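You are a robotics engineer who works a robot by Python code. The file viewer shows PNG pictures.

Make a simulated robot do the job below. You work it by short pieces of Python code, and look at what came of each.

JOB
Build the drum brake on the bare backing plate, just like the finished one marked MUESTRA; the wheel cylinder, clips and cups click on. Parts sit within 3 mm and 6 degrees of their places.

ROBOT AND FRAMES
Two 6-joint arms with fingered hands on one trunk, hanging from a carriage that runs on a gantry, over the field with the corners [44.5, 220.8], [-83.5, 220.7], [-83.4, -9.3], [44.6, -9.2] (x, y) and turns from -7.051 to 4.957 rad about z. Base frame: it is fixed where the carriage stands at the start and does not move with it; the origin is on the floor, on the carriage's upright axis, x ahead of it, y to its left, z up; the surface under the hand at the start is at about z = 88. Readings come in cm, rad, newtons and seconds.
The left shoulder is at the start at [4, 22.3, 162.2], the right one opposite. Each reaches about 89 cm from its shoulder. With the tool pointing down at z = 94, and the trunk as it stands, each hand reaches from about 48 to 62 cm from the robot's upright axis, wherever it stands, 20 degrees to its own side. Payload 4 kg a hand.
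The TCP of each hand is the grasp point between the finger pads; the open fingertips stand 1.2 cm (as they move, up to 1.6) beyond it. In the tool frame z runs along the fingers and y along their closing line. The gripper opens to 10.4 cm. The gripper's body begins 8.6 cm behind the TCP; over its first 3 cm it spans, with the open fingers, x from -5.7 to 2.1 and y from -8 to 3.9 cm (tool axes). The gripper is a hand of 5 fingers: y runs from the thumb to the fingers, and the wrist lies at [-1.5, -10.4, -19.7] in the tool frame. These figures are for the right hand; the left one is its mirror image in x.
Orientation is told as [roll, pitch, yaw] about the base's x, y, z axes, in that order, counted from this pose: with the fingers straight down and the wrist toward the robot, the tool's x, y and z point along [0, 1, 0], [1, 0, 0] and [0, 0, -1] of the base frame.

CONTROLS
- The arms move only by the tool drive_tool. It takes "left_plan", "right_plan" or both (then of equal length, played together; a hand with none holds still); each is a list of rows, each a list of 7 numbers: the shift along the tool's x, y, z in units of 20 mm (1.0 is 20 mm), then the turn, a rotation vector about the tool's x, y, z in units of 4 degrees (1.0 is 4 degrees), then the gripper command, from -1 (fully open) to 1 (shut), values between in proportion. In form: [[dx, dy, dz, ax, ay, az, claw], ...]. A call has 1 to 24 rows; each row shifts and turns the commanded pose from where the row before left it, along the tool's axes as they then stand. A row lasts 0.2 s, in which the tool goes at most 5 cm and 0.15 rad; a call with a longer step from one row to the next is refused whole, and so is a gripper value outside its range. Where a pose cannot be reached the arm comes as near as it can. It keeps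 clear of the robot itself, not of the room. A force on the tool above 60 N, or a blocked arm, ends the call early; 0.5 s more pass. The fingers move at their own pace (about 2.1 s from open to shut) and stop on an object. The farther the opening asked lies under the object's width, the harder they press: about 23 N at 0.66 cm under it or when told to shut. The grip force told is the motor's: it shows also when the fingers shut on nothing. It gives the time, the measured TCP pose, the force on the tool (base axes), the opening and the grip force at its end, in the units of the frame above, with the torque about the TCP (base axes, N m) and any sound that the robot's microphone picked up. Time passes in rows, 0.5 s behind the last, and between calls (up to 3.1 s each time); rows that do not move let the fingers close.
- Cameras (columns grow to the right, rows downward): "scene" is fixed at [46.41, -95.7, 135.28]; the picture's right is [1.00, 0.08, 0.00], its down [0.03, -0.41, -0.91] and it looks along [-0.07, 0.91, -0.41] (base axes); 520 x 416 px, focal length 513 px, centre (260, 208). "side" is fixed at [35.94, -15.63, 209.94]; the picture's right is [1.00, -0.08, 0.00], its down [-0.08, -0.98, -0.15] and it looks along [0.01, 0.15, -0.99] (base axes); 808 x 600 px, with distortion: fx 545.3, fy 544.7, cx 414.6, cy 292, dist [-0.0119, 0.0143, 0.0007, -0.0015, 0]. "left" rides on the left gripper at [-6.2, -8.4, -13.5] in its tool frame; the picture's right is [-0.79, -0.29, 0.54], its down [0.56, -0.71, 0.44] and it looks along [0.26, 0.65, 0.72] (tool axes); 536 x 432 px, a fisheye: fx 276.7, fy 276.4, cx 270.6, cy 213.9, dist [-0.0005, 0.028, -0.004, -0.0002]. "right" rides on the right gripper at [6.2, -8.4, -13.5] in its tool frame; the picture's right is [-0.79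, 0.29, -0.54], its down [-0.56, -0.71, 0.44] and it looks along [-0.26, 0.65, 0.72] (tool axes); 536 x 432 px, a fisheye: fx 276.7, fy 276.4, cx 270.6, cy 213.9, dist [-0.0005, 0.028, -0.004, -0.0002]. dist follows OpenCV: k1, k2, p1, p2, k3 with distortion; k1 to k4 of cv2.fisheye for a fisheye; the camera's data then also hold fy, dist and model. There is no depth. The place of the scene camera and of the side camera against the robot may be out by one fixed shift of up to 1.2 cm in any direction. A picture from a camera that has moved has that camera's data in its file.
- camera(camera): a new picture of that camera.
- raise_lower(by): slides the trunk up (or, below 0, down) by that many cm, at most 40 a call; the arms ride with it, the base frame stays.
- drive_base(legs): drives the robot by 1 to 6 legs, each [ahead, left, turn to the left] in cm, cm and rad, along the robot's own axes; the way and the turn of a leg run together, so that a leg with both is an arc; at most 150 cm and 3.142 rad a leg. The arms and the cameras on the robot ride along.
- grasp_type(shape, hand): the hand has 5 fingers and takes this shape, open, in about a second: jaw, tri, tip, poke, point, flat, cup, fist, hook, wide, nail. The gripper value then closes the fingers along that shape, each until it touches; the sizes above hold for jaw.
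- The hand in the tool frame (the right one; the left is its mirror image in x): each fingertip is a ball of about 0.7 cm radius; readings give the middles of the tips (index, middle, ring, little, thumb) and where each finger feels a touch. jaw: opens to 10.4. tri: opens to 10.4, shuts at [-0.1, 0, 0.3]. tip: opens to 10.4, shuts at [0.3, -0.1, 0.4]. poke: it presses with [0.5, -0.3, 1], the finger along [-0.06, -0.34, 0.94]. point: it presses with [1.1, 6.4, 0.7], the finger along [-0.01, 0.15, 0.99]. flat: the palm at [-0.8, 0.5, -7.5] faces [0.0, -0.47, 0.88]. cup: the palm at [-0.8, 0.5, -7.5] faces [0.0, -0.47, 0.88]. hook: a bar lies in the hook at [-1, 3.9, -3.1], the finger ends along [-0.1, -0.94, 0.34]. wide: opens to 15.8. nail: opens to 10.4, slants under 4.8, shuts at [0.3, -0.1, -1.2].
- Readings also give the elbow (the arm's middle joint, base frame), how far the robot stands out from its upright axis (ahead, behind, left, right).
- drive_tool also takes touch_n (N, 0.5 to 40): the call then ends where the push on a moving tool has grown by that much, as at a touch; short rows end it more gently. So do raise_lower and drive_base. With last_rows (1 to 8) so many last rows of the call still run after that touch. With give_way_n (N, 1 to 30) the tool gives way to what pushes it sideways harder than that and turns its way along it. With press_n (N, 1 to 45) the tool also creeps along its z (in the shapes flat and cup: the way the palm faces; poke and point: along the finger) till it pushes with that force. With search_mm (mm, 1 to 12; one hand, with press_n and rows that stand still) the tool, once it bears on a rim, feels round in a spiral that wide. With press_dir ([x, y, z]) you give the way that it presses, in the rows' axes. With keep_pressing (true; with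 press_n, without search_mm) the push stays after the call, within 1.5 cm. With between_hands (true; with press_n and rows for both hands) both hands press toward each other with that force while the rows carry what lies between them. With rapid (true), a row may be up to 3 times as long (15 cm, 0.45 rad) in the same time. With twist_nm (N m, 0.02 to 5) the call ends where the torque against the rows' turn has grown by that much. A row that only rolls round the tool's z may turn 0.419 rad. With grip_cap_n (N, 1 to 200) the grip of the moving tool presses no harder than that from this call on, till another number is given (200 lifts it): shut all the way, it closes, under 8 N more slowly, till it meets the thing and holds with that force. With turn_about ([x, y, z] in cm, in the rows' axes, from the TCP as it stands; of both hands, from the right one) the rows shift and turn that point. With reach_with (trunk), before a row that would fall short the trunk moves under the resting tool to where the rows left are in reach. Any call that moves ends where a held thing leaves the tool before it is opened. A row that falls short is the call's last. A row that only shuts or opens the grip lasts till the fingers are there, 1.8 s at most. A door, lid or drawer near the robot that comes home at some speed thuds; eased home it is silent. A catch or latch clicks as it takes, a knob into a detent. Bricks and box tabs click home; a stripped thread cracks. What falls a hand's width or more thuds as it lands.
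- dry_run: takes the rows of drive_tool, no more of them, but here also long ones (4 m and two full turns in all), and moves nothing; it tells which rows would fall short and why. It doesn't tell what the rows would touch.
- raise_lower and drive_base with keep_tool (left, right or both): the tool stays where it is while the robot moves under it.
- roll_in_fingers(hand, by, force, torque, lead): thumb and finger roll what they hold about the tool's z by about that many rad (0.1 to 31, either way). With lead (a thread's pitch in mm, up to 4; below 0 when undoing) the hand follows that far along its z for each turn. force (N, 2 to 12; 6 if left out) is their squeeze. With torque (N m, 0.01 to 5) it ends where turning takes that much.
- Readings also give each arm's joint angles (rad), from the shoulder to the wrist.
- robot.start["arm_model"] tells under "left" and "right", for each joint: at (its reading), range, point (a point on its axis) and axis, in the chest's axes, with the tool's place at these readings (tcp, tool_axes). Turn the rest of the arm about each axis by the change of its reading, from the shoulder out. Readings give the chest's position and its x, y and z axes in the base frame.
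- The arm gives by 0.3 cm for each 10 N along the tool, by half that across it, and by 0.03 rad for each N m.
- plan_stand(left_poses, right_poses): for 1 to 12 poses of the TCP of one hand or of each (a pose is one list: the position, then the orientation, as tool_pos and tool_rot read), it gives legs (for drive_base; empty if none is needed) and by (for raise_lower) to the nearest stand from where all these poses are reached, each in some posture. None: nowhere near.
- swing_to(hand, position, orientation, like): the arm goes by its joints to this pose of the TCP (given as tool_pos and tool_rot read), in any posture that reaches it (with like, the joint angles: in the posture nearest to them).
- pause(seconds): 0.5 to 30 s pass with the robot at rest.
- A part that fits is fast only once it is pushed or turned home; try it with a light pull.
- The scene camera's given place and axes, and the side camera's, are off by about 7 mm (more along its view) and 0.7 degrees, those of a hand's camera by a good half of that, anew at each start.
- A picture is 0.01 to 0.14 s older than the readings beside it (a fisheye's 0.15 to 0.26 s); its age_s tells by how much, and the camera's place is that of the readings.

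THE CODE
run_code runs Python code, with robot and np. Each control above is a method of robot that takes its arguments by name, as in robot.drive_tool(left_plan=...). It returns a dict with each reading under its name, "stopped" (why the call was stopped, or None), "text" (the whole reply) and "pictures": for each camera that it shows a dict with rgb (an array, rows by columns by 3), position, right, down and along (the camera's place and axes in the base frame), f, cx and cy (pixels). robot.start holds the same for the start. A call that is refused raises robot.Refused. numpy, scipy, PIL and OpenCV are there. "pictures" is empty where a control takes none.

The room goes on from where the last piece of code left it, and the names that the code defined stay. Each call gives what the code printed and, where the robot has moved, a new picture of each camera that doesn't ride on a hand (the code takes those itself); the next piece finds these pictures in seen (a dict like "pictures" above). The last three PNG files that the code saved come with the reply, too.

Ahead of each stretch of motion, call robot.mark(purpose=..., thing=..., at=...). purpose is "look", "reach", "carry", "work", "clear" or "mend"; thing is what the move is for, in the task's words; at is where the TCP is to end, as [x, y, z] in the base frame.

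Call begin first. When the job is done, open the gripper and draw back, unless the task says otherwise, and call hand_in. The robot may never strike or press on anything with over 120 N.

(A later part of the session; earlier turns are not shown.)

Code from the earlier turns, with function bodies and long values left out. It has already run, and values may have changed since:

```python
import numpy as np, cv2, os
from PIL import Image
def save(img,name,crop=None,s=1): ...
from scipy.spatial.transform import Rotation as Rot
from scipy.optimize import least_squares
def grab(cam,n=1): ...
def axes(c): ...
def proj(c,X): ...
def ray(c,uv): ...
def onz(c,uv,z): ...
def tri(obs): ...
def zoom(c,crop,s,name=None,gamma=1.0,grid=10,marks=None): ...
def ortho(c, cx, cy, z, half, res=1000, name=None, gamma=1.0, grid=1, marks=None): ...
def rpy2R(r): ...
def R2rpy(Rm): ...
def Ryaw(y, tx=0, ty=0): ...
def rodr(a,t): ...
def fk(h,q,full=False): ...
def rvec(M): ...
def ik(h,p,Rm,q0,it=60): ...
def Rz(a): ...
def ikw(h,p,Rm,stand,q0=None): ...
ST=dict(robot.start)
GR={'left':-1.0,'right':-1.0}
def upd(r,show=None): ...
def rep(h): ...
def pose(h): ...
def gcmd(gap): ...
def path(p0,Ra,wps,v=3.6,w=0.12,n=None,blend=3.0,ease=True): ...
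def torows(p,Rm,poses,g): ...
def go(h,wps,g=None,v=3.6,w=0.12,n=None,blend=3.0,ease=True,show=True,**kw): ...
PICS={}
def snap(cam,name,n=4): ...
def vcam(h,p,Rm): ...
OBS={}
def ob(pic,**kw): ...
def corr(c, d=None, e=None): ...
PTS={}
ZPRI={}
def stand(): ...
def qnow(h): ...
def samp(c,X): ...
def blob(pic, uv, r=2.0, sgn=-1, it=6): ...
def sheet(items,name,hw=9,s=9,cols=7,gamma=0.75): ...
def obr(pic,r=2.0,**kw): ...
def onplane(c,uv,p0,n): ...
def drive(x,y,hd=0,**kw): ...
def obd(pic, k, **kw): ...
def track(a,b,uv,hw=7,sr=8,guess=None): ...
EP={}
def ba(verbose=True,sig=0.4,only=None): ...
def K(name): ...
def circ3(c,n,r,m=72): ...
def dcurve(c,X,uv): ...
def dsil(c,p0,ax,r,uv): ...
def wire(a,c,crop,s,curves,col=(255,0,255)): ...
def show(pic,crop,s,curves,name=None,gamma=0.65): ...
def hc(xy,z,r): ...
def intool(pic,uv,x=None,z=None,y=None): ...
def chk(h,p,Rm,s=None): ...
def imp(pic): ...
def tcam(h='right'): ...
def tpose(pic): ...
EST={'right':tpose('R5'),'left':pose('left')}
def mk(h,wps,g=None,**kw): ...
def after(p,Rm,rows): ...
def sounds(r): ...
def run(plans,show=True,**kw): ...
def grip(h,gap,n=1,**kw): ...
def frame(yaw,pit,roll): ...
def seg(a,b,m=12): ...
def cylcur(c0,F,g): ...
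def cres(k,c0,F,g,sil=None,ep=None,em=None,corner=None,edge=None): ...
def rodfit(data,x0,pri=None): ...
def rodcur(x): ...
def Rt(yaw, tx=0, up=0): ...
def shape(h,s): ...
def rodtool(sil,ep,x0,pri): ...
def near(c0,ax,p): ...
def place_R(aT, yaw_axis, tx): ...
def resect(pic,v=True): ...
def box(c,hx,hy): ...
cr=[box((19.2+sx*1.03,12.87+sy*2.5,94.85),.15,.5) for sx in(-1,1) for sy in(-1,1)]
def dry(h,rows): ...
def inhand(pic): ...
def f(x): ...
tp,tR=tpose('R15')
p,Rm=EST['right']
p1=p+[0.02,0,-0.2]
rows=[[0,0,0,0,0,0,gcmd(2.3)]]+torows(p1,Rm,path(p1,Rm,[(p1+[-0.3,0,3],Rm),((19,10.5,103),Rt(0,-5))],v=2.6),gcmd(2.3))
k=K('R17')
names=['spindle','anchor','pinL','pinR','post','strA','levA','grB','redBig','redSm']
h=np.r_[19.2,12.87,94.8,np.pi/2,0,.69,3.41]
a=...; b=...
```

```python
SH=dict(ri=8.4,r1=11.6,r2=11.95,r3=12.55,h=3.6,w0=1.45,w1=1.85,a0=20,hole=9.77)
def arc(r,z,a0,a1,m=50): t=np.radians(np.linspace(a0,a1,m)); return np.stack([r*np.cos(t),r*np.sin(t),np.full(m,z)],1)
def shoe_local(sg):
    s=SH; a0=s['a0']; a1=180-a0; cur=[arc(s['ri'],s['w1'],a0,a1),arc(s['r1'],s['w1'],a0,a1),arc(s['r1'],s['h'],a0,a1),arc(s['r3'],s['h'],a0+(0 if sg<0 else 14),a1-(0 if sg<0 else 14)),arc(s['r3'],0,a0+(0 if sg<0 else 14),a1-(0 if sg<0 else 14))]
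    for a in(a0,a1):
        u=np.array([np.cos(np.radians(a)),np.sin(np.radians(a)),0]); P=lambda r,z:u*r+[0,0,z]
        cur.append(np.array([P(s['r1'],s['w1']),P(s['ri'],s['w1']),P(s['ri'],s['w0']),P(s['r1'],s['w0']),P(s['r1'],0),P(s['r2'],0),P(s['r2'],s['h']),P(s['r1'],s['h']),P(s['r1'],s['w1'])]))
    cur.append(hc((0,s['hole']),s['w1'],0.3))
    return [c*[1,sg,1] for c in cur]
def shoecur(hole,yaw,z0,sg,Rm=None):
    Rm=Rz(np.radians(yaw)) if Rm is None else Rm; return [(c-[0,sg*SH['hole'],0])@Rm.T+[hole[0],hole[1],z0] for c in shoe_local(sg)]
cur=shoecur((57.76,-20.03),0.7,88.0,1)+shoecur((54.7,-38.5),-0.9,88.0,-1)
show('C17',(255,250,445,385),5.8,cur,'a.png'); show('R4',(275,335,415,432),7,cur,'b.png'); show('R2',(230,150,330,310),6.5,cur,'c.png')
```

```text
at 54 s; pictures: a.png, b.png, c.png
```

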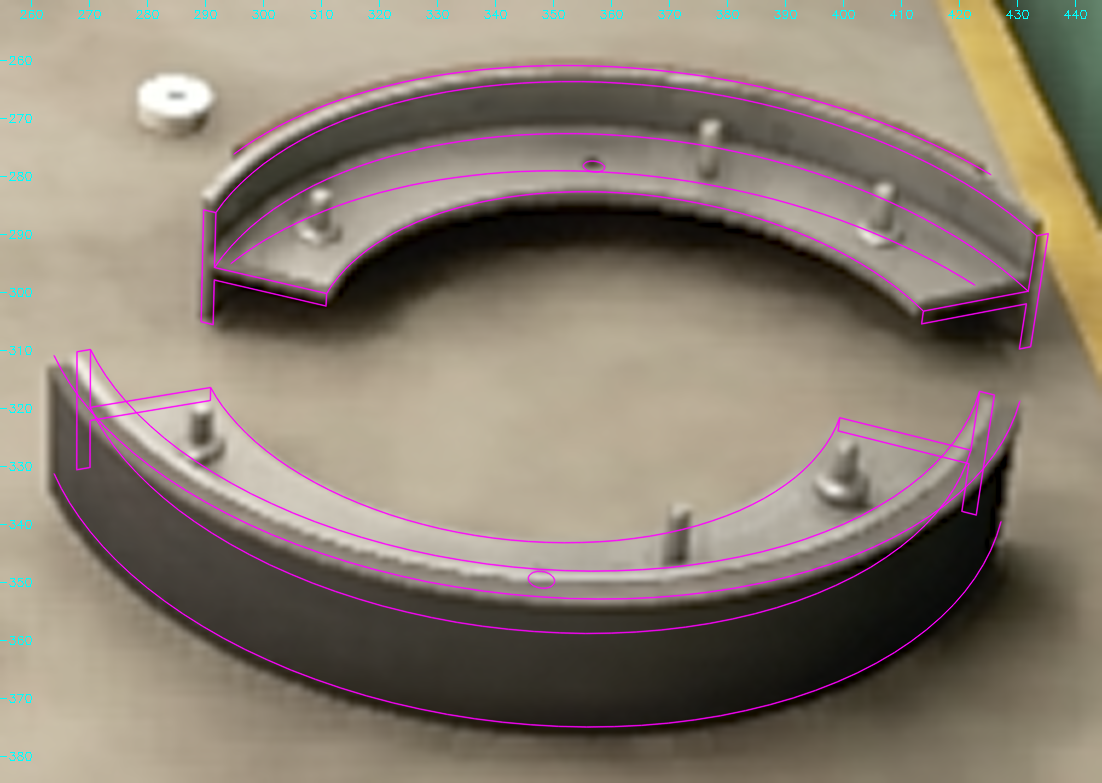

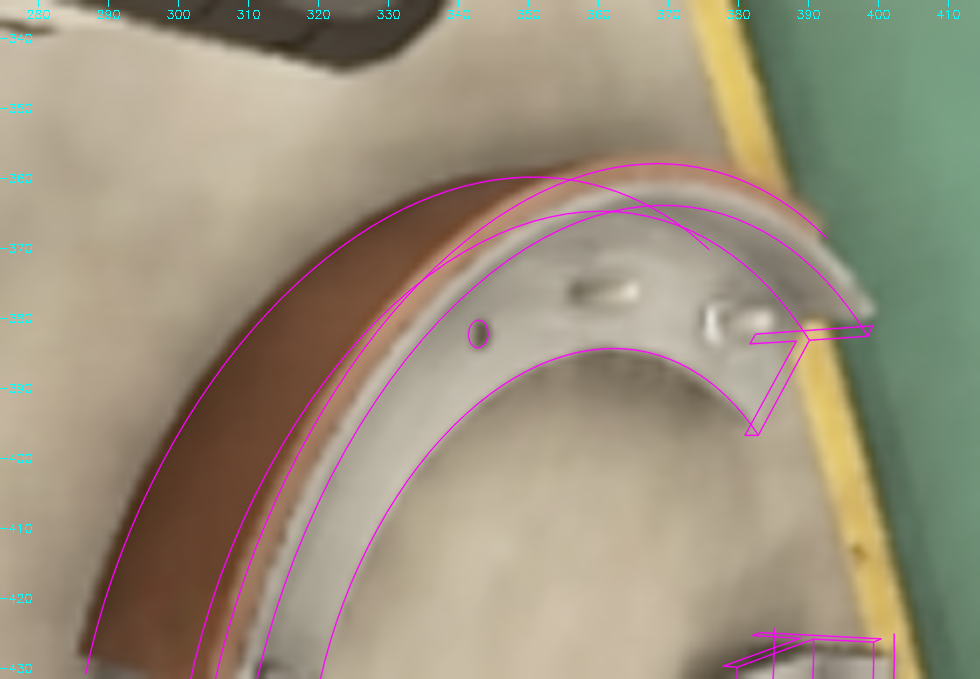

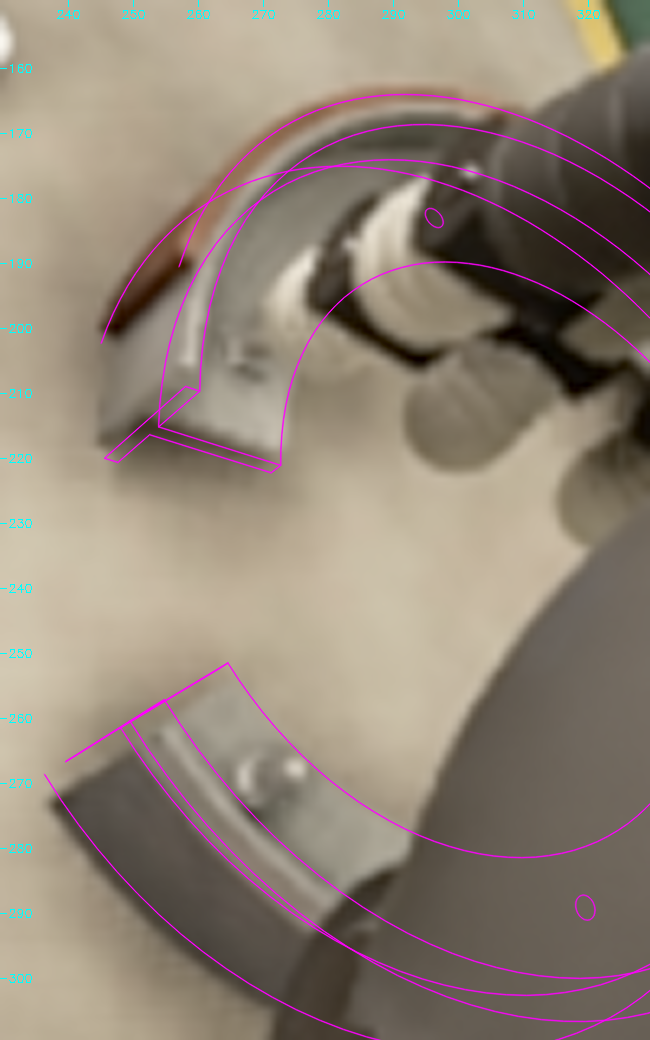

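```python
so=lambda x,y:tuple(proj(K('S17'),[x,y,89.8])[0])
def spt(g,sg,key):
    ri,rm,r3,h,w1,a0=g; a=np.radians(a0 if key[0]=='B' else 180-a0); u=np.array([np.cos(a),sg*np.sin(a),0])
    if key=='hole': return np.array([0,sg*9.77,w1])
    r,z={'w':(ri,w1),'t':(rm,h),'b':(rm,0),'lt':(r3,h),'lb':(r3,0)}[key[1:]]; return u*r+[0,0,z]
SO={1:[('C17','Aw',(311,299.3)),('C17','At',(290.5,283.3)),('C17','Ab',(290.3,304.3)),('C17','Bw',(412.3,302)),('C17','Bt',(433.3,287.5)),('C17','Bb',(430.3,308)),('C17','hole',(356.5,277.4)),
('S17','Aw',so(50.05,-26.8)),('S17','At',so(46.95,-25.6)),('S17','Bw',so(65.9,-26.65)),('S17','hole',so(57.8,-20.03)),('R4','Bw',(382.3,395)),('R4','Bt',(398.7,379.3)),('R4','hole',(343.1,382.3)),('R2','Aw',(272.3,219.3)),('R2','At',(258.3,206))],
-1:[('C17','At',(268.7,311.7)),('C17','Alt',(263.3,312.7)),('C17','Alb',(263.3,334)),('C17','Bt',(424.7,318.3)),('C17','Blt',(430.3,319.5)),('C17','Aw',(290.5,317.7)),('C17','Bw',(399,323)),('R2','At',(254.5,262)),('R2','Alb',(237,273)),('R2','Aw',(262.7,254.5)),
('S17','Aw',so(47,-31.75)),('S17','Bw',so(62.6,-32)),('S17','At',so(43.65,-33.4)),('S17','Bt',so(66.35,-33.75)),('S17','hole',so(54.7,-38.5))]}
def f(x):
    g=x[:6]; o=[]
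    for sg,q in((1,x[6:9]),(-1,x[9:12])):
        W=lambda P:(P-[0,sg*9.77,0])@Rz(np.radians(q[2])).T+[q[0],q[1],x[12]]
        for p,key,uv in SO[sg]: o+=list(proj(K(p),W(spt(g,sg,key)))[0]-uv)
        o+=list(dcurve(K('S17'),W(arc(g[0],g[4],20,160)*[1,sg,1]),[so(58,-21.42),so(53.5,-22.75),so(62.5,-22.7)] if sg>0 else [so(55,-37.12),so(50.5,-35.95),so(59.5,-35.75)]))
        o+=list(dcurve(K('S17'),W(arc(g[1],g[3],20,160)*[1,sg,1]),[so(58,-17.8),so(52,-19.55),so(64,-19.15)] if sg>0 else [so(55,-41.2),so(49,-39.55),so(61,-39.75)]))
    return np.array(o)
s=least_squares(f,[8.4,11.8,12.6,3.65,1.9,21.5,57.76,-20.03,.7,54.7,-38.5,-.9,88],loss='soft_l1'); XS=s.x; print(XS.round(2),np.abs(s.fun).max(),s.fun.std())
SH.update(ri=XS[0],r1=XS[1]-.18,r2=XS[1]+.18,r3=XS[2],h=XS[3],w1=XS[4],w0=XS[4]-.4,a0=XS[5])
# the sample's shoes
OFF=np.array([25.02,33.1,0]); zs=92.85
cur=shoecur(PTS['pinL']+OFF,0,zs,1)+shoecur(PTS['pinR']+OFF,0,zs,-1)
show('L1',(255,140,536,420),3.8,cur,'a.png'); show('L2',(260,125,480,325),5,cur,'b.png')
for nm,p,y,s in[('red pick',(57.8,-19.3,90.1),90,(18,8,156,0)),('red place',(29.6,23.4,95),90,(-10,50,156,0)),('dark pick',(54.7,-39.2,90.1),-90,(16,-9,156,0)),('dark place',(29.6,2.4,95),-90,(-9,33,156,0)),('dark pick90',(54.7,-39.2,90.1),90,(16,-9,156,0))]:
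    print(nm,ikw('right',p,Ryaw(y),s,[0,.4,1.4,np.sign(y)*1.4,-1.2,-np.sign(y)*1.6]))
```

```text
[  8.46  11.99  12.69   3.82   1.94  22.18  57.76 -20.04   0.84  54.67
 -38.51  -0.57  87.89] 2.4339217970072013 0.43094790161865476
red pick (array([ 0.19455568,  0.21173471,  1.13123478,  0.86288141, -1.43786754,
       -1.78615133]), True, np.float64(0.5692624562748179))
red place (array([ 0.11541922,  0.23058374,  1.3972796 ,  0.87466286, -1.55173692,
       -1.63462289]), True, np.float64(0.4553930782944988))
dark pick (array([ 0.04613235, -0.14105719,  1.08002419, -0.8362915 , -1.26613567,
        1.90060679]), True, np.float64(0.2603728135437792))
dark place (array([-0.00355878, -0.15556317,  1.30619621, -0.81963521, -1.38497225,
        1.7652713 ]), True, np.float64(0.24586682705125865))
dark pick90 (array([ 0.17618339,  0.27162756,  1.13011708,  0.92265139, -1.44276035,
       -1.81466811]), True, np.float64(0.5643696478478677))
at 54 s; pictures: a.png, b.png
```

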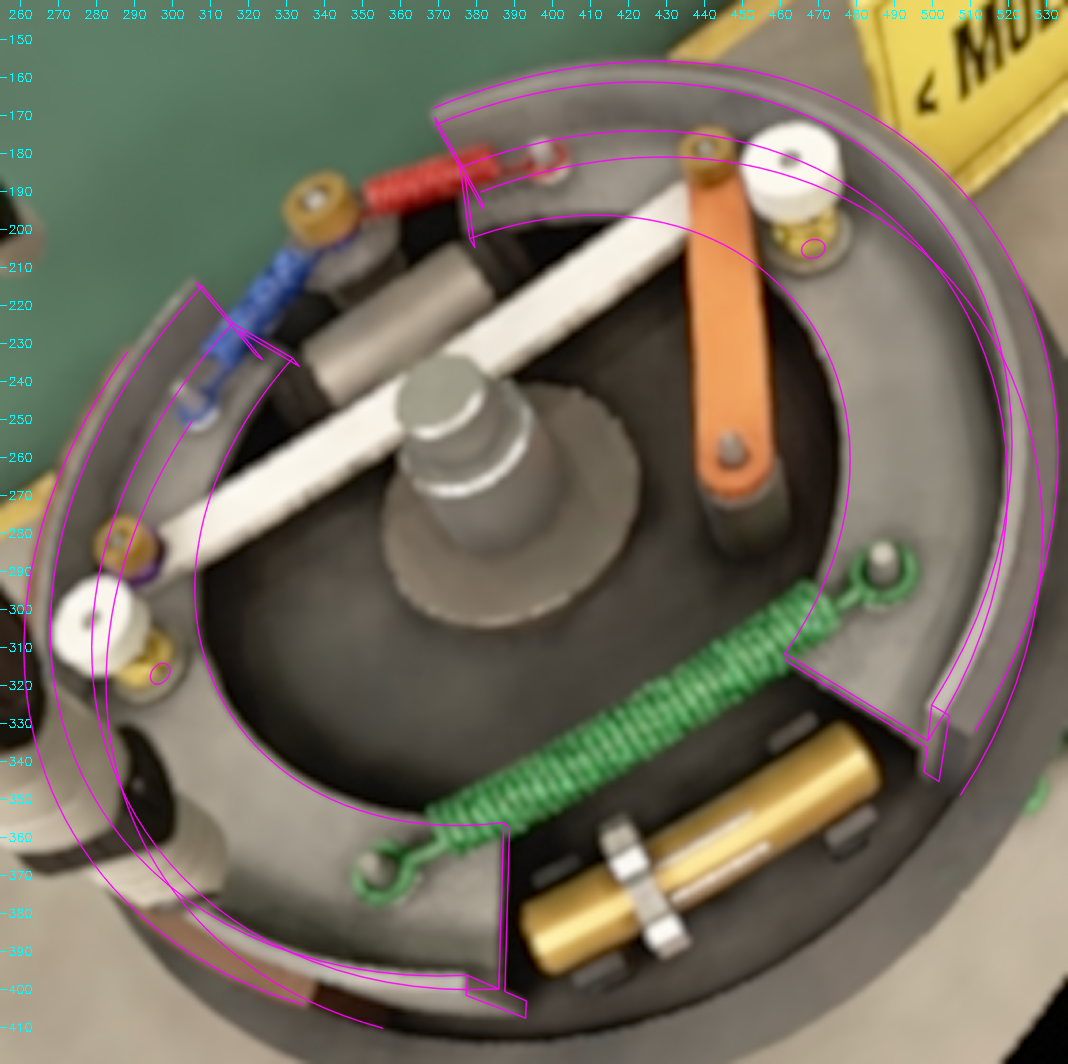

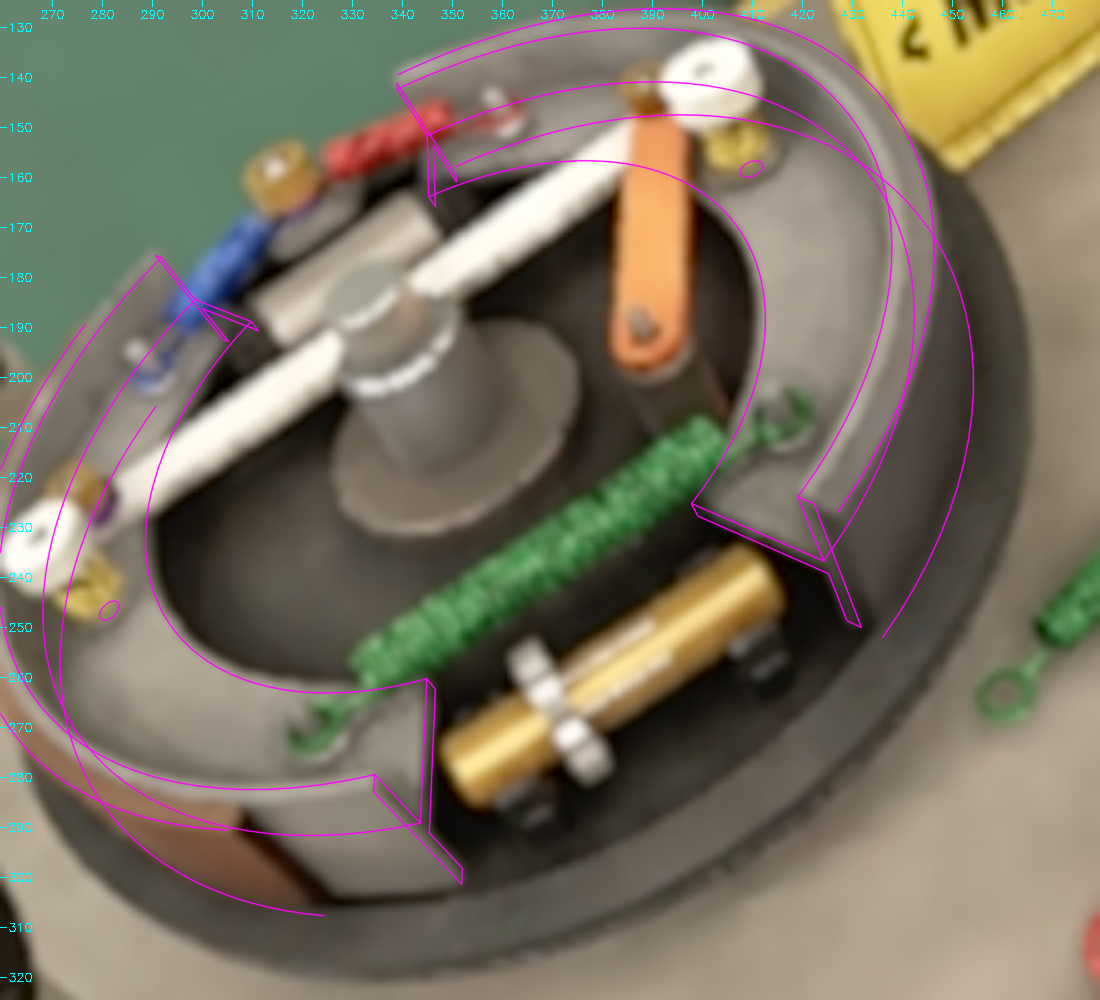

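```python
ZT=88.0
def shoe_grasp(hole,yaw,sg):
    rmid=(SH['ri']+SH['r3'])/2
    p=np.array([hole[0],hole[1],0])+Rz(np.radians(yaw))@[0,sg*(rmid-9.77),0]; p[2]=XS[12]+SH['w1']-0.2+0.22
    Rm=Ryaw(90+yaw); return p-Rm@[-0.08,-0.06,0],Rm
GS,RS=shoe_grasp(XS[6:8],XS[8],1); print(GS)
robot.mark(purpose='reach',thing='red-lined brake shoe',at=GS.round(1).tolist())
shape('right','tri')
drive(17,7); rep('right'); EST['right']=pose('right')
rows=mk('right',[(GS+[-1,0,7],Ryaw(75)),(GS+[0,0,3.4],RS)],g=gcmd(6.0),w=0.135)
if dry('right',rows): run({'right':rows})
print(ST['right_fingertips'])
d=snap('right','R18',8)
cur=shoecur(XS[6:8],XS[8],XS[12],1)+shoecur(XS[9:11],XS[11],XS[12],-1)
show('R18',(0,0,536,432),2,cur,'a.png')
k=K('R18'); names=['spindle','anchor','pinR','post','cupA','cupB','washA','bigW','rd_hole','blueBig']
sheet([('R18',n,proj(k,PTS[n])[0]) for n in names],'b.png',hw=11,s=9,cols=5)
```

```text
[ 57.6660288  -19.18463091  89.85291479]
stand [1.664e+01 7.160e+00 1.563e+02 9.000e-02]
right t 57.9 pos [47.93, -23.02, 103.01] rpy [-0.1 -5.2 -0.3] F [0.0, -0.6, 0.4] gap 9.88 grip 0.0 q [-0.58  0.15  0.    2.09  0.04 -0.78  0.11]
  > right joints allow a turn about the tool's z of: [2.618, -1.396]
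right t 61.1 pos [57.67, -19.18, 93.24] rpy [-0.3 -0.3 90.6] F [-0.4, -0.4, 1.0] gap 6.01 grip 0.1 q [ 0.18  0.21  0.    1.25  0.86 -1.51 -1.71]
   read - aim [ 0.    0.   -0.01  0.35 -0.28 -0.2 ] T [0.02, -0.01, -0.02]
[[0.91, 3.73, 0.37], [-0.98, 3.61, 0.39], [-2.65, -0.71, -5.55], [-4.17, -0.93, -6.08], [0.04, -3.72, 0.32]]
at 61 s; pictures: scene, side, a.png, b.png
```

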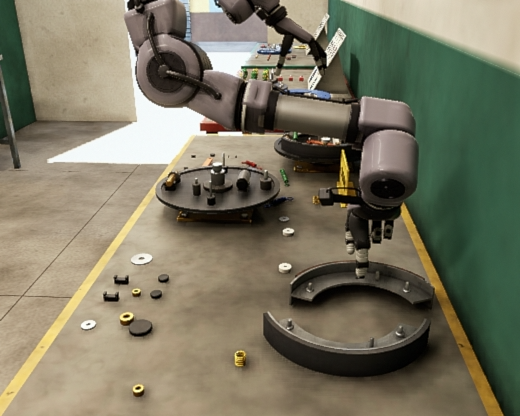

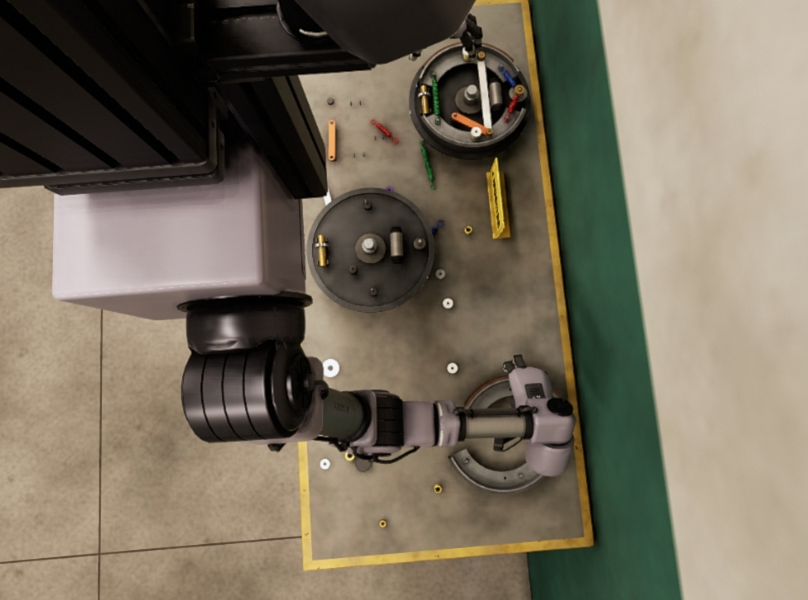

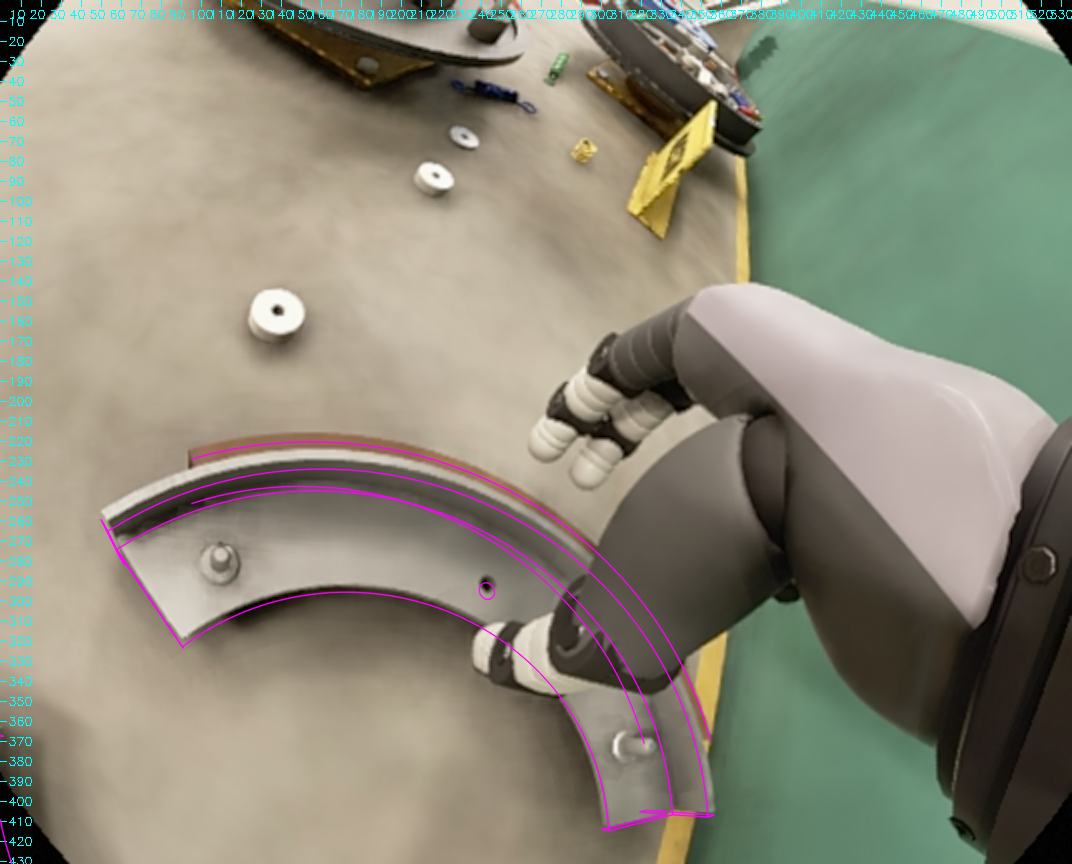

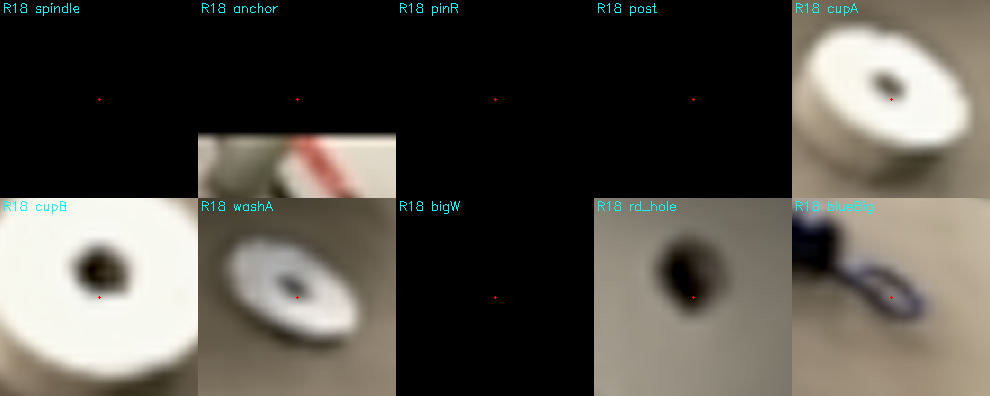

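```python
obd('R18',k,cupA=(-3,-14),cupB=(2,-27),washA=(-3,-11),rd_hole=(0,-22),blueBig=(-1,-4))
ZPRI.update(washA=(88.15,0.1),washB=(88.15,0.1),bigW=(88.17,0.1))
ba(only=['rd_hole','cupA','cupB','washA','washB','bigW','pinL','pinR','anchor','spindle','post'])
d=PICS['R18']
a=np.hstack([zoom(d,(40,240,130,330),6,None,0.7),zoom(d,(280,340,370,430),6,None,0.7)]); Image.fromarray(a).save('a.png')
```

```text
side [ 0.29 -0.84 -0.46] [-0.41  0.42 -0.22] +- [0.42 0.34 0.19]
scene [ 0.78 -0.26  0.76] [0.61 0.34 0.39] +- [0.25 0.24 0.21]
left [ 0.3   0.02 -0.21] [ 0.24  0.42 -0.17] +- [0.13 0.12 0.11]
right [-0.2  -0.06 -0.16] [-0.3   0.15  0.23] +- [0.07 0.07 0.09]
L0 [-0.02  0.11  0.03] [-0.09  0.02  0.09]
L1 [ 0.03 -0.06 -0.02] [-0.01  0.01 -0.13]
L2 [ 0.01 -0.03 -0.03] [0.14 0.01 0.01]
R0 [-0.04 -0.02 -0.02] [-0.   -0.03  0.04]
R1 [ 0.05 -0.02  0.01] [ 0.03  0.04 -0.04]
R12 [ 0.08 -0.1  -0.07] [0.15 0.1  0.05]
R14 [-0.04  0.07 -0.05] [-0.04 -0.06  0.  ]
R15 [-0.07 -0.02  0.02] [-0.01 -0.05 -0.07]
R17 [-0.01 -0.01 -0.02] [ 0.07  0.01 -0.05]
R18 [-0.02  0.07 -0.  ] [-0.03  0.02 -0.  ]
R2 [-0.   -0.04  0.12] [-0.09  0.21  0.45]
R3 [ 0.05  0.06 -0.05] [-0.03  0.01 -0.03]
R4 [-0.01 -0.03 -0.08] [-0.01 -0.08 -0.02]
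R5 [-0.07 -0.01  0.09] [-0.01 -0.02 -0.01]
R7 [0.05 0.11 0.08] [-0.02 -0.04 -0.15]
R8 [ 0.01 -0.03 -0.02] [-0.01 -0.05  0.06]
spindle    [29.51 12.76 98.34] [0.07 0.07 0.08] S0:0.4 C0:0.1 R4:0.0 R7:0.4 R12:0.8 R15:0.2 R17:0.1
anchor     [40.31 12.82 97.16] [0.06 0.06 0.08] S0:0.1 C0:0.2 L0:0.5 R2:0.4 R4:0.3 R3:0.5 R5:0.4 R7:0.2 R8:0.7 R12:0.5 R14:0.2 R15:0.2 R17:0.6
pinL       [29.49 22.51 97.96] [0.07 0.07 0.09] S0:0.3 C0:0.4 L0:0.2 R4:0.1 R7:0.3 R8:0.2 R12:0.1 R14:0.2 R15:0.0 R17:0.3
pinR       [29.51  3.03 97.94] [0.06 0.07 0.08] S0:0.2 C0:0.3 R2:0.2 R4:0.3 R3:0.1 R5:0.3 R7:0.0 R8:0.3 R12:0.1
post       [25.52  8.12 96.64] [0.07 0.08 0.08] S0:1.1 C0:0.2 R2:0.2 R4:0.3 R3:0.2 R5:0.3 R12:0.3 R14:0.4
cupA       [4.579e+01 3.000e-02 8.867e+01] [0.06 0.07 0.09] L0:0.4 R0:0.1 R2:0.1 R1:0.0 S2:0.2 C2:0.1 R4:0.0 R3:0.2 R18:0.2
washA      [44.69  6.97 88.18] [0.06 0.08 0.08] R2:0.1 R1:0.1 S2:0.2 R4:0.1 R3:0.3 R18:0.2
cupB       [ 45.55 -14.52  88.66] [0.06 0.06 0.09] R2:0.3 R1:0.2 S2:0.1 C2:0.2 R4:0.1 R3:0.2 R5:0.3 R7:0.2 R18:0.3
bigW       [ 18.6  -12.41  88.17] [0.09 0.11 0.08] R2:0.2 S2:0.1 C2:0.3 R3:0.1
washB      [ 16.35 -32.91  88.14] [0.1  0.1  0.08] R2:0.1 S2:0.2 C2:0.1 R3:0.1
rd_hole    [ 57.69 -20.06  90.1 ] [0.07 0.07 0.12] S2:0.2 C2:0.2 R4:0.2 R18:0.1
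at 61 s; pictures: a.png
```

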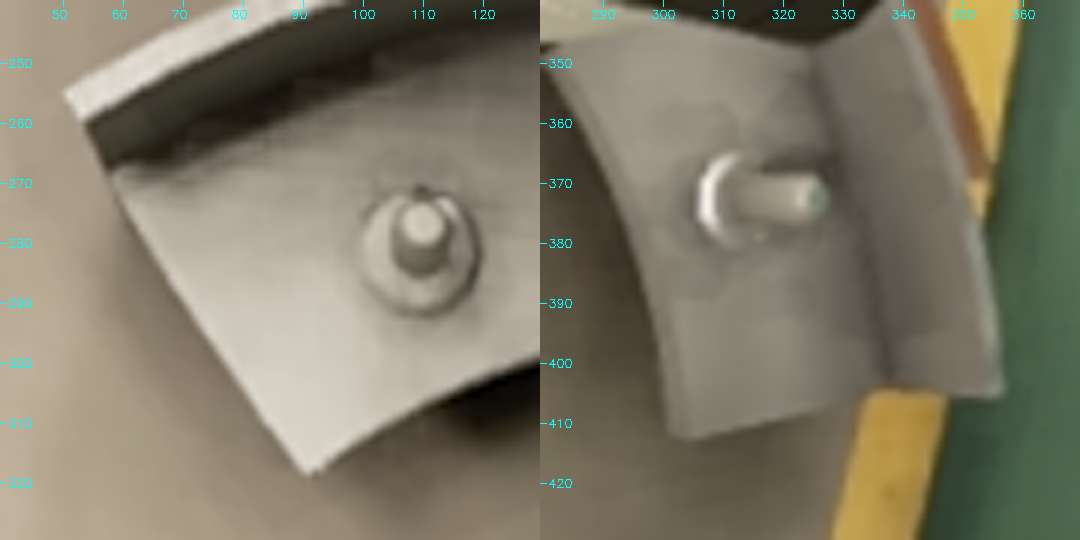

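```python
SO[1]+=[('R18','Aw',(91,318.8)),('R18','At',(52,257.3)),('R18','Bw',(303.8,412.8)),('R18','Bt',(355.3,405.3)),('R18','hole',tuple(OBS['rd_hole']['R18']))]
CURV={sg:([so(58,-21.42),so(53.5,-22.75),so(62.5,-22.7)] if sg>0 else [so(55,-37.12),so(50.5,-35.95),so(59.5,-35.75)]) for sg in(1,-1)}
def f(x):
    g=x[:6]; o=[]
    for sg,q in((1,x[6:9]),(-1,x[9:12])):
        W=lambda P:(P-[0,sg*9.74,0])@Rz(np.radians(q[2])).T+[q[0],q[1],x[12]]
        for p,key,uv in SO[sg]: o+=list(proj(K(p),W(spt(g,sg,key)))[0]-uv)
    return np.array(o)
def spt(g,sg,key):
    ri,rm,r3,h,w1,a0=g; a=np.radians(a0 if key[0]=='B' else 180-a0); u=np.array([np.cos(a),sg*np.sin(a),0])
    if key=='hole': return np.array([0,sg*9.74,w1])
    r,z={'w':(ri,w1),'t':(rm,h),'b':(rm,0),'lt':(r3,h),'lb':(r3,0)}[key[1:]]; return u*r+[0,0,z]
s=least_squares(f,XS,loss='soft_l1'); XS=s.x; print(XS.round(2),np.abs(s.fun).max(),s.fun.std())
SH.update(ri=XS[0],r1=XS[1]-.18,r2=XS[1]+.18,r3=XS[2],h=XS[3],w1=XS[4],w0=XS[4]-.4,a0=XS[5],hole=9.74)
GS,RS=shoe_grasp(XS[6:8],XS[8],1); EST['right']=tpose('R18'); print(GS,EST['right'][0])
robot.mark(purpose='reach',thing='red-lined brake shoe',at=GS.round(1).tolist())
go('right',[(GS,RS)],v=1.2,touch_n=5)
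r=grip('right',2.6,grip_cap_n=200); print(ST['right_fingertips'])
d=snap('right','R19',6); EP['R19']=EP['R18'].copy(); C19=snap('scene','C19',4)
cur=shoecur(XS[6:8],XS[8],XS[12],1)
show('R19',(40,160,420,432),2.8,cur,'a.png'); zoom(C19,(320,230,400,310),10,'b.png',0.6)
```

```text
[  8.44  11.96  12.66   3.83   1.95  22.    57.73 -20.03   0.83  54.65
 -38.55  -0.42  88.01] 2.540374421420495 0.4480205380358914
[ 57.64160106 -19.18840797  89.982691  ] [ 57.71929268 -19.26102669  93.26390366]
  > right joints allow a turn about the tool's z of: [2.967, -0.873]
right t 62.9 pos [57.58, -19.25, 90.06] rpy [ 0.3  0.3 90.9] F [-0.6, 0.2, -0.7] gap 6.01 grip 0.0 q [ 0.24  0.18  0.    1.06  0.83 -1.43 -1.81]
   read - aim [-0.06 -0.06  0.08 -0.35  0.34  0.1 ] T [0.04, 0.03, 0.02]
  > right_mean force: [-0.11, 0.64, 0.17]
  > right_touch: [[0.66, 1.99, 0.41], [-0.91, 2.0, 0.31], -, -, [0.02, -2.27, -0.13]]
  > right joints allow a turn about the tool's z of: [2.967, -0.873]
right t 65.1 pos [57.48, -19.21, 89.89] rpy [ 0.5  0.1 91.1] F [-0.4, 0.9, -0.6] gap 3.24 grip 23.3 q [ 0.25  0.18  0.    1.05  0.83 -1.43 -1.82]
   read - aim [-0.16 -0.02 -0.09 -0.07  0.46  0.27] T [0.16, 0.04, 0.02]
[[0.77, 2.44, 0.45], [-1.01, 2.46, 0.34], [-2.62, -0.56, -6.54], [-4.35, -0.85, -7.03], [-0.02, -2.55, 0.32]]
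at 65 s; pictures: scene, side, a.png, b.png
```

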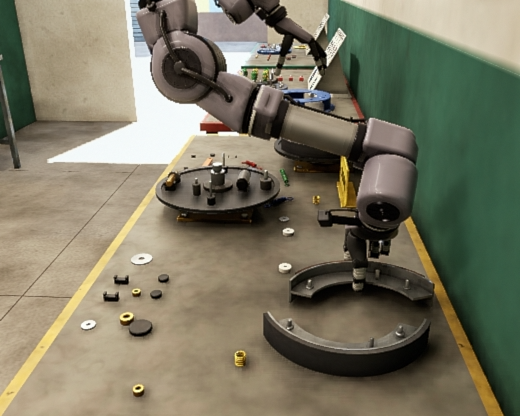

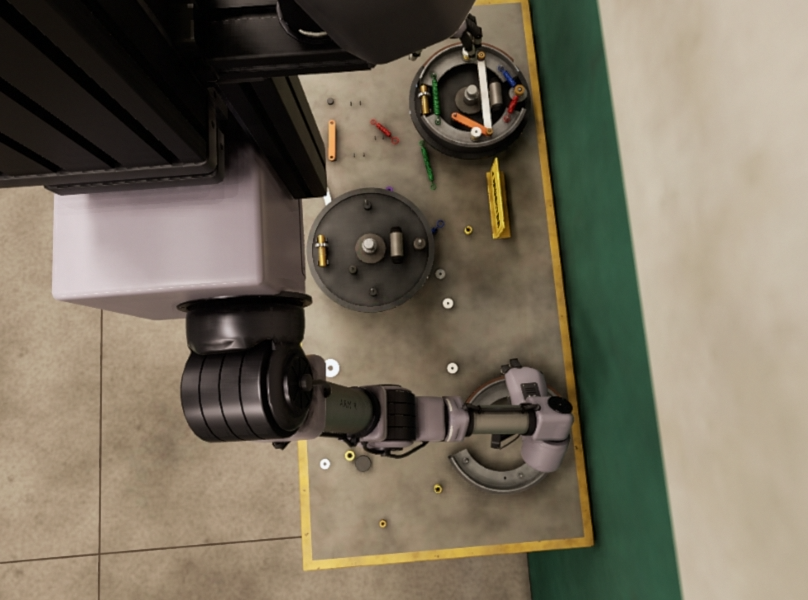

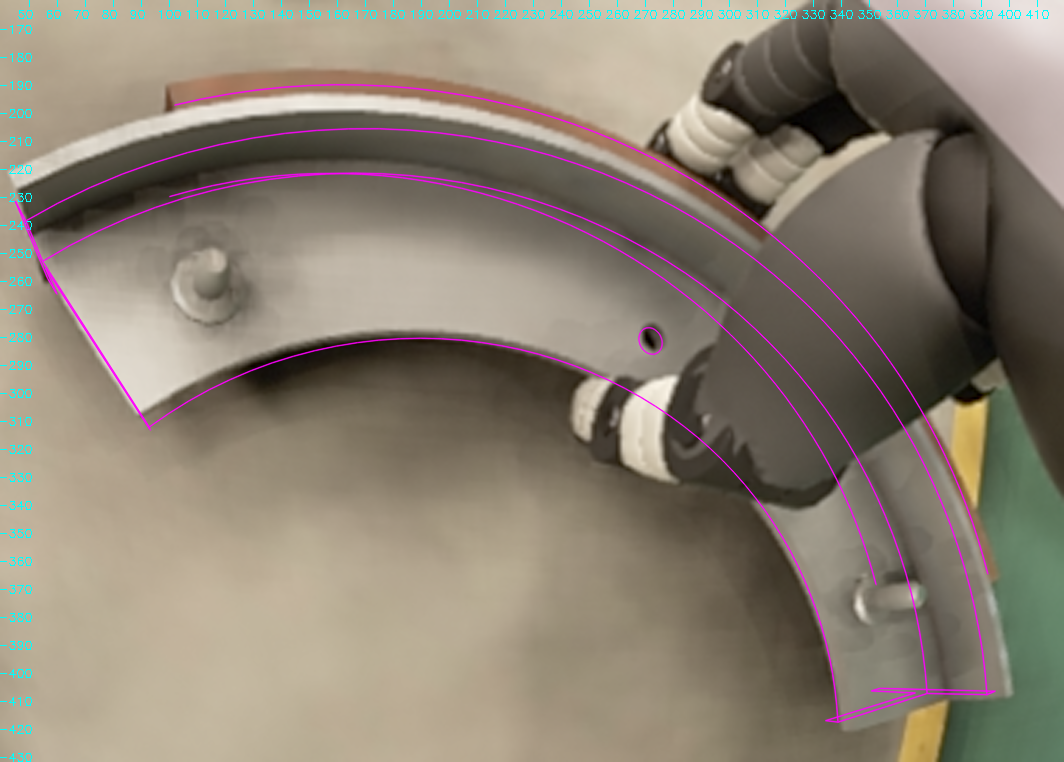

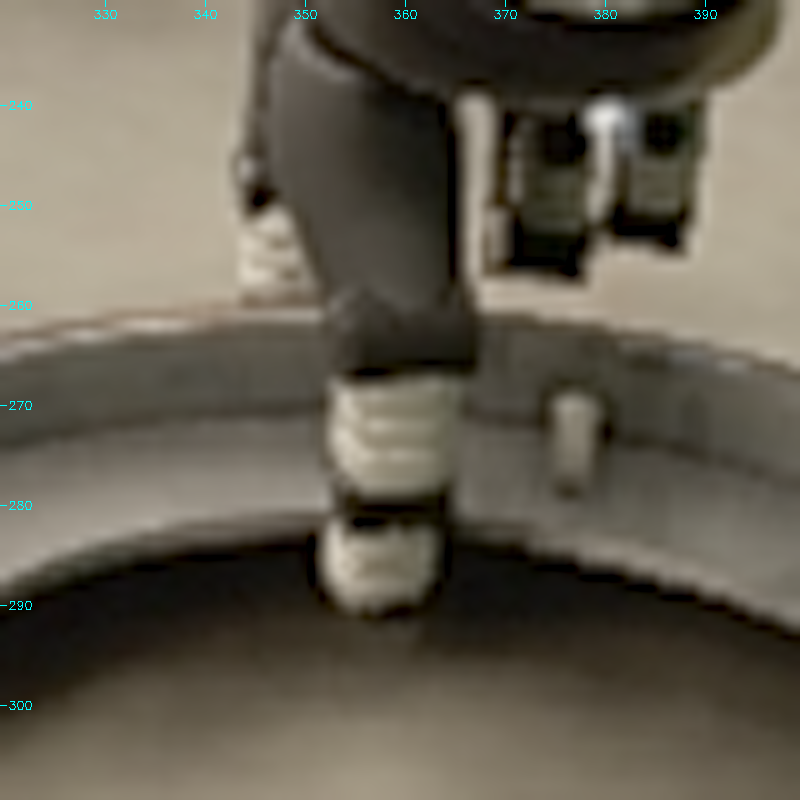

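```python
p,Rm=EST['right']
robot.mark(purpose='carry',thing='red-lined brake shoe',at=[29.4,23.4,95.0])
go('right',[(p+[-0.3,0,3],Rm),(p+[-1.5,0,12.5],Ryaw(90.3))],v=2.0)
print(ST['right_fingertips'])
d=snap('right','R20',8); C20=snap('scene','C20',8)
zoom(d,(20,150,440,432),2.6,'a.png',0.65,grid=20); zoom(C20,(265,170,445,260),6,'b.png',0.6)
```

```text
> right_touch: [[0.67, 1.4, 0.18], [-1.01, 1.52, 0.23], -, -, [-0.07, -2.33, -1.43]]
  > right joints allow a turn about the tool's z of: [2.094, -0.524]
right t 67.8 pos [56.07, -19.14, 102.48] rpy [ 0.1  0.1 90.6] F [-0.5, 0.6, -6.7] gap 2.73 grip 6.6 q [ 0.07  0.28  0.    1.68  0.93 -1.7  -1.45]
   read - aim [-0.07  0.05 -0.   -0.12  0.11  0.28] T [0.07, 0.01, 0.01]
[[0.72, 2.03, 0.39], [-0.99, 2.0, 0.37], [-2.68, -0.52, -6.49], [-4.31, -0.79, -7.0], [-0.05, -2.08, 0.34]]
at 68 s; pictures: scene, side, a.png, b.png
```

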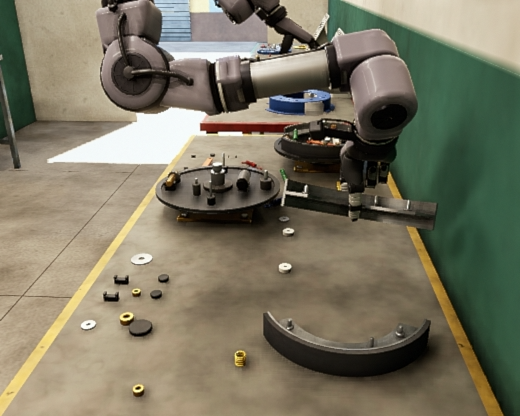

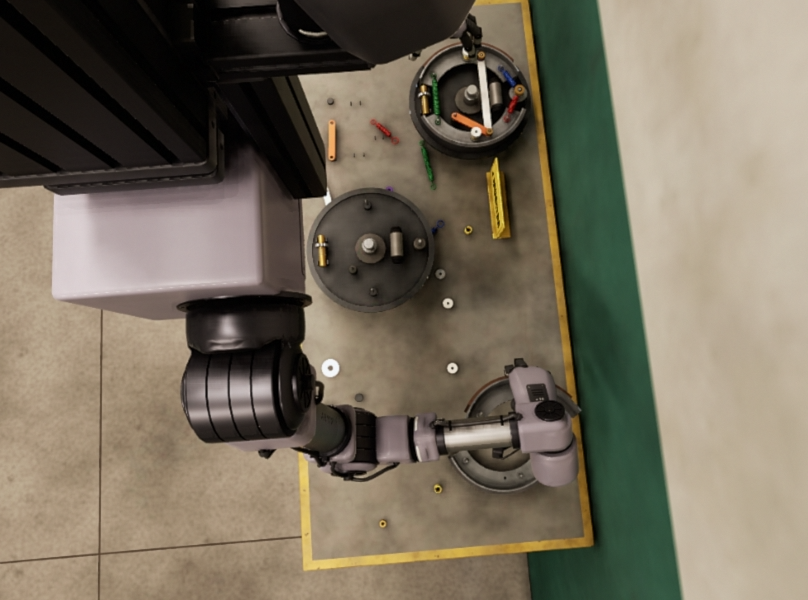

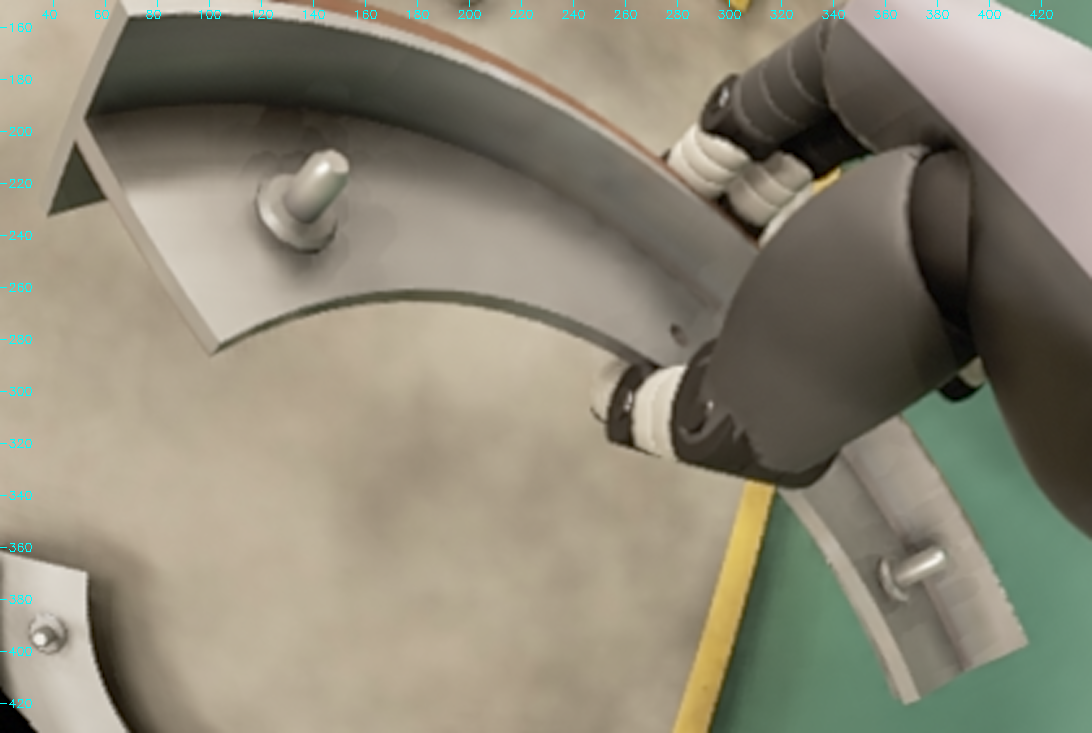

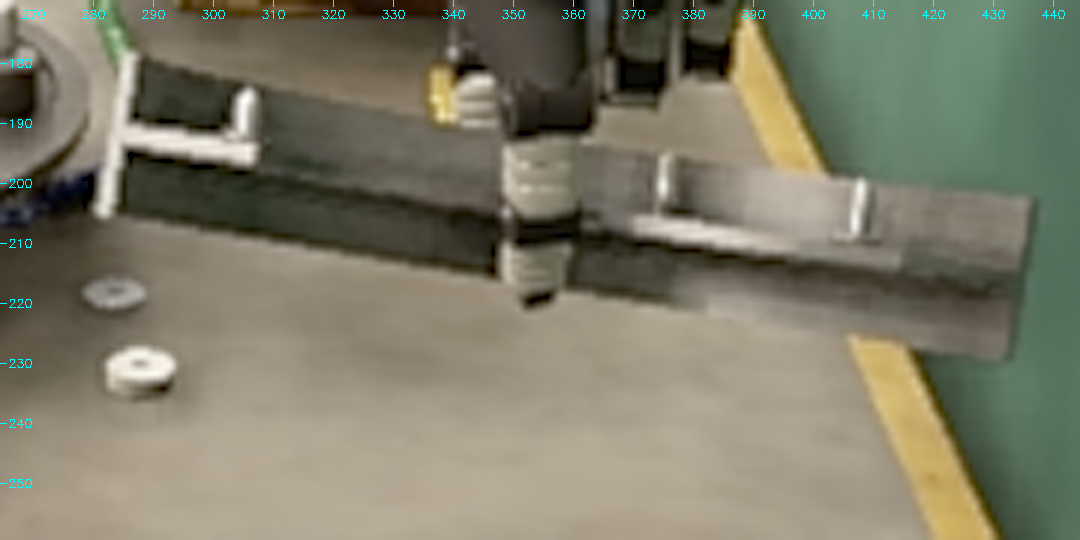

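```python
EP['R20']=EP['R18'].copy()
def spt2(g,sg,key):
    ri,r1,r2,h,w0,w1,a0=g
    if key=='hole': return np.array([0,sg*9.74,w1])
    a=np.radians(a0 if key[0]=='B' else 180-a0); u=np.array([np.cos(a),sg*np.sin(a),0])
    r,z={'w':(ri,w1),'u':(ri,w0),'t':((r1+r2)/2,h),'b':((r1+r2)/2,0),'j':(r1,w1),'k':(r1,w0),'ti':(r1,h),'to':(r2,h),'bi':(r1,0),'lt':(12.62,h),'lb':(12.62,0)}[key[1:]]; return u*r+[0,0,z]
O20=[('R20','Aw',(104.3,281.5)),('R20','Au',(102,285.3)),('R20','Aj',(52.8,194.3)),('R20','Ak',(49,204.5)),('R20','Ati',(67.5,155)),('R20','Ab',(38,231)),('R20','hole',(279.3,277.5)),('R20','Bw',(372.5,418.8)),('R20','Bu',(367.5,419.8)),('R20','Bti',(414.3,396.3)),('R20','Bj',(391,406.5)),
('C20','At',(286.3,178.3)),('C20','Ab',(281.7,205.3)),('C20','Aw',(307.5,193.3)),('C20','Au',(307,196.8)),('C20','Bt',(435.5,202.7)),('C20','Bb',(431.3,229.3)),('C20','Bw',(414.8,211.3)),('C20','Bu',(414.5,214.5))]
def f(x):
    g=x[:7]; o=[]
    for sg,q in((1,x[7:10]),(-1,x[10:13])):
        W=lambda P:(P-[0,sg*9.74,0])@Rz(np.radians(q[2])).T+[q[0],q[1],x[13]]
        for p,key,uv in SO[sg]: o+=list(proj(K(p),W(spt2(g,sg,key)))[0]-uv)
    Rm=Rot.from_euler('xyz',x[17:20],degrees=True).as_matrix()
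    for p,key,uv in O20: o+=list(proj(K(p),Rm@(spt2(g,1,key)-[0,9.74,0])+x[14:17])[0]-uv)
    return np.array(o)
s=least_squares(f,np.r_[8.44,11.78,12.14,3.83,1.55,1.95,22,XS[6:13],56,-20,101,-22,6,0],loss='soft_l1'); X2=s.x; print(X2.round(2),np.abs(s.fun).max(),s.fun.std())
SH.update(ri=X2[0],r1=X2[1],r2=X2[2],r3=12.62,h=X2[3],w0=X2[4],w1=X2[5],a0=X2[6]); gS=X2[:7]
Rm=Rot.from_euler('xyz',X2[17:20],degrees=True).as_matrix(); cur=shoecur(X2[14:16],0,X2[16],1,Rm)
print('lowest',min(c[:,2].min() for c in cur),tpose('R20')[0])
show('R20',(20,130,440,432),2.6,cur,'a.png'); show('C20',(265,160,445,250),6,cur,'b.png')
```

```text
[  8.39  11.86  11.99   3.95   1.75   2.12  22.02  57.71 -20.02   0.81
  54.63 -38.57  -0.51  87.91  56.09 -20.97 101.57 -24.49   7.72  -1.19] 3.0172837242259902 0.6697085326488701
lowest 100.11532752839706 [ 56.22090268 -19.23358521 102.41489239]
at 68 s; pictures: a.png, b.png
```

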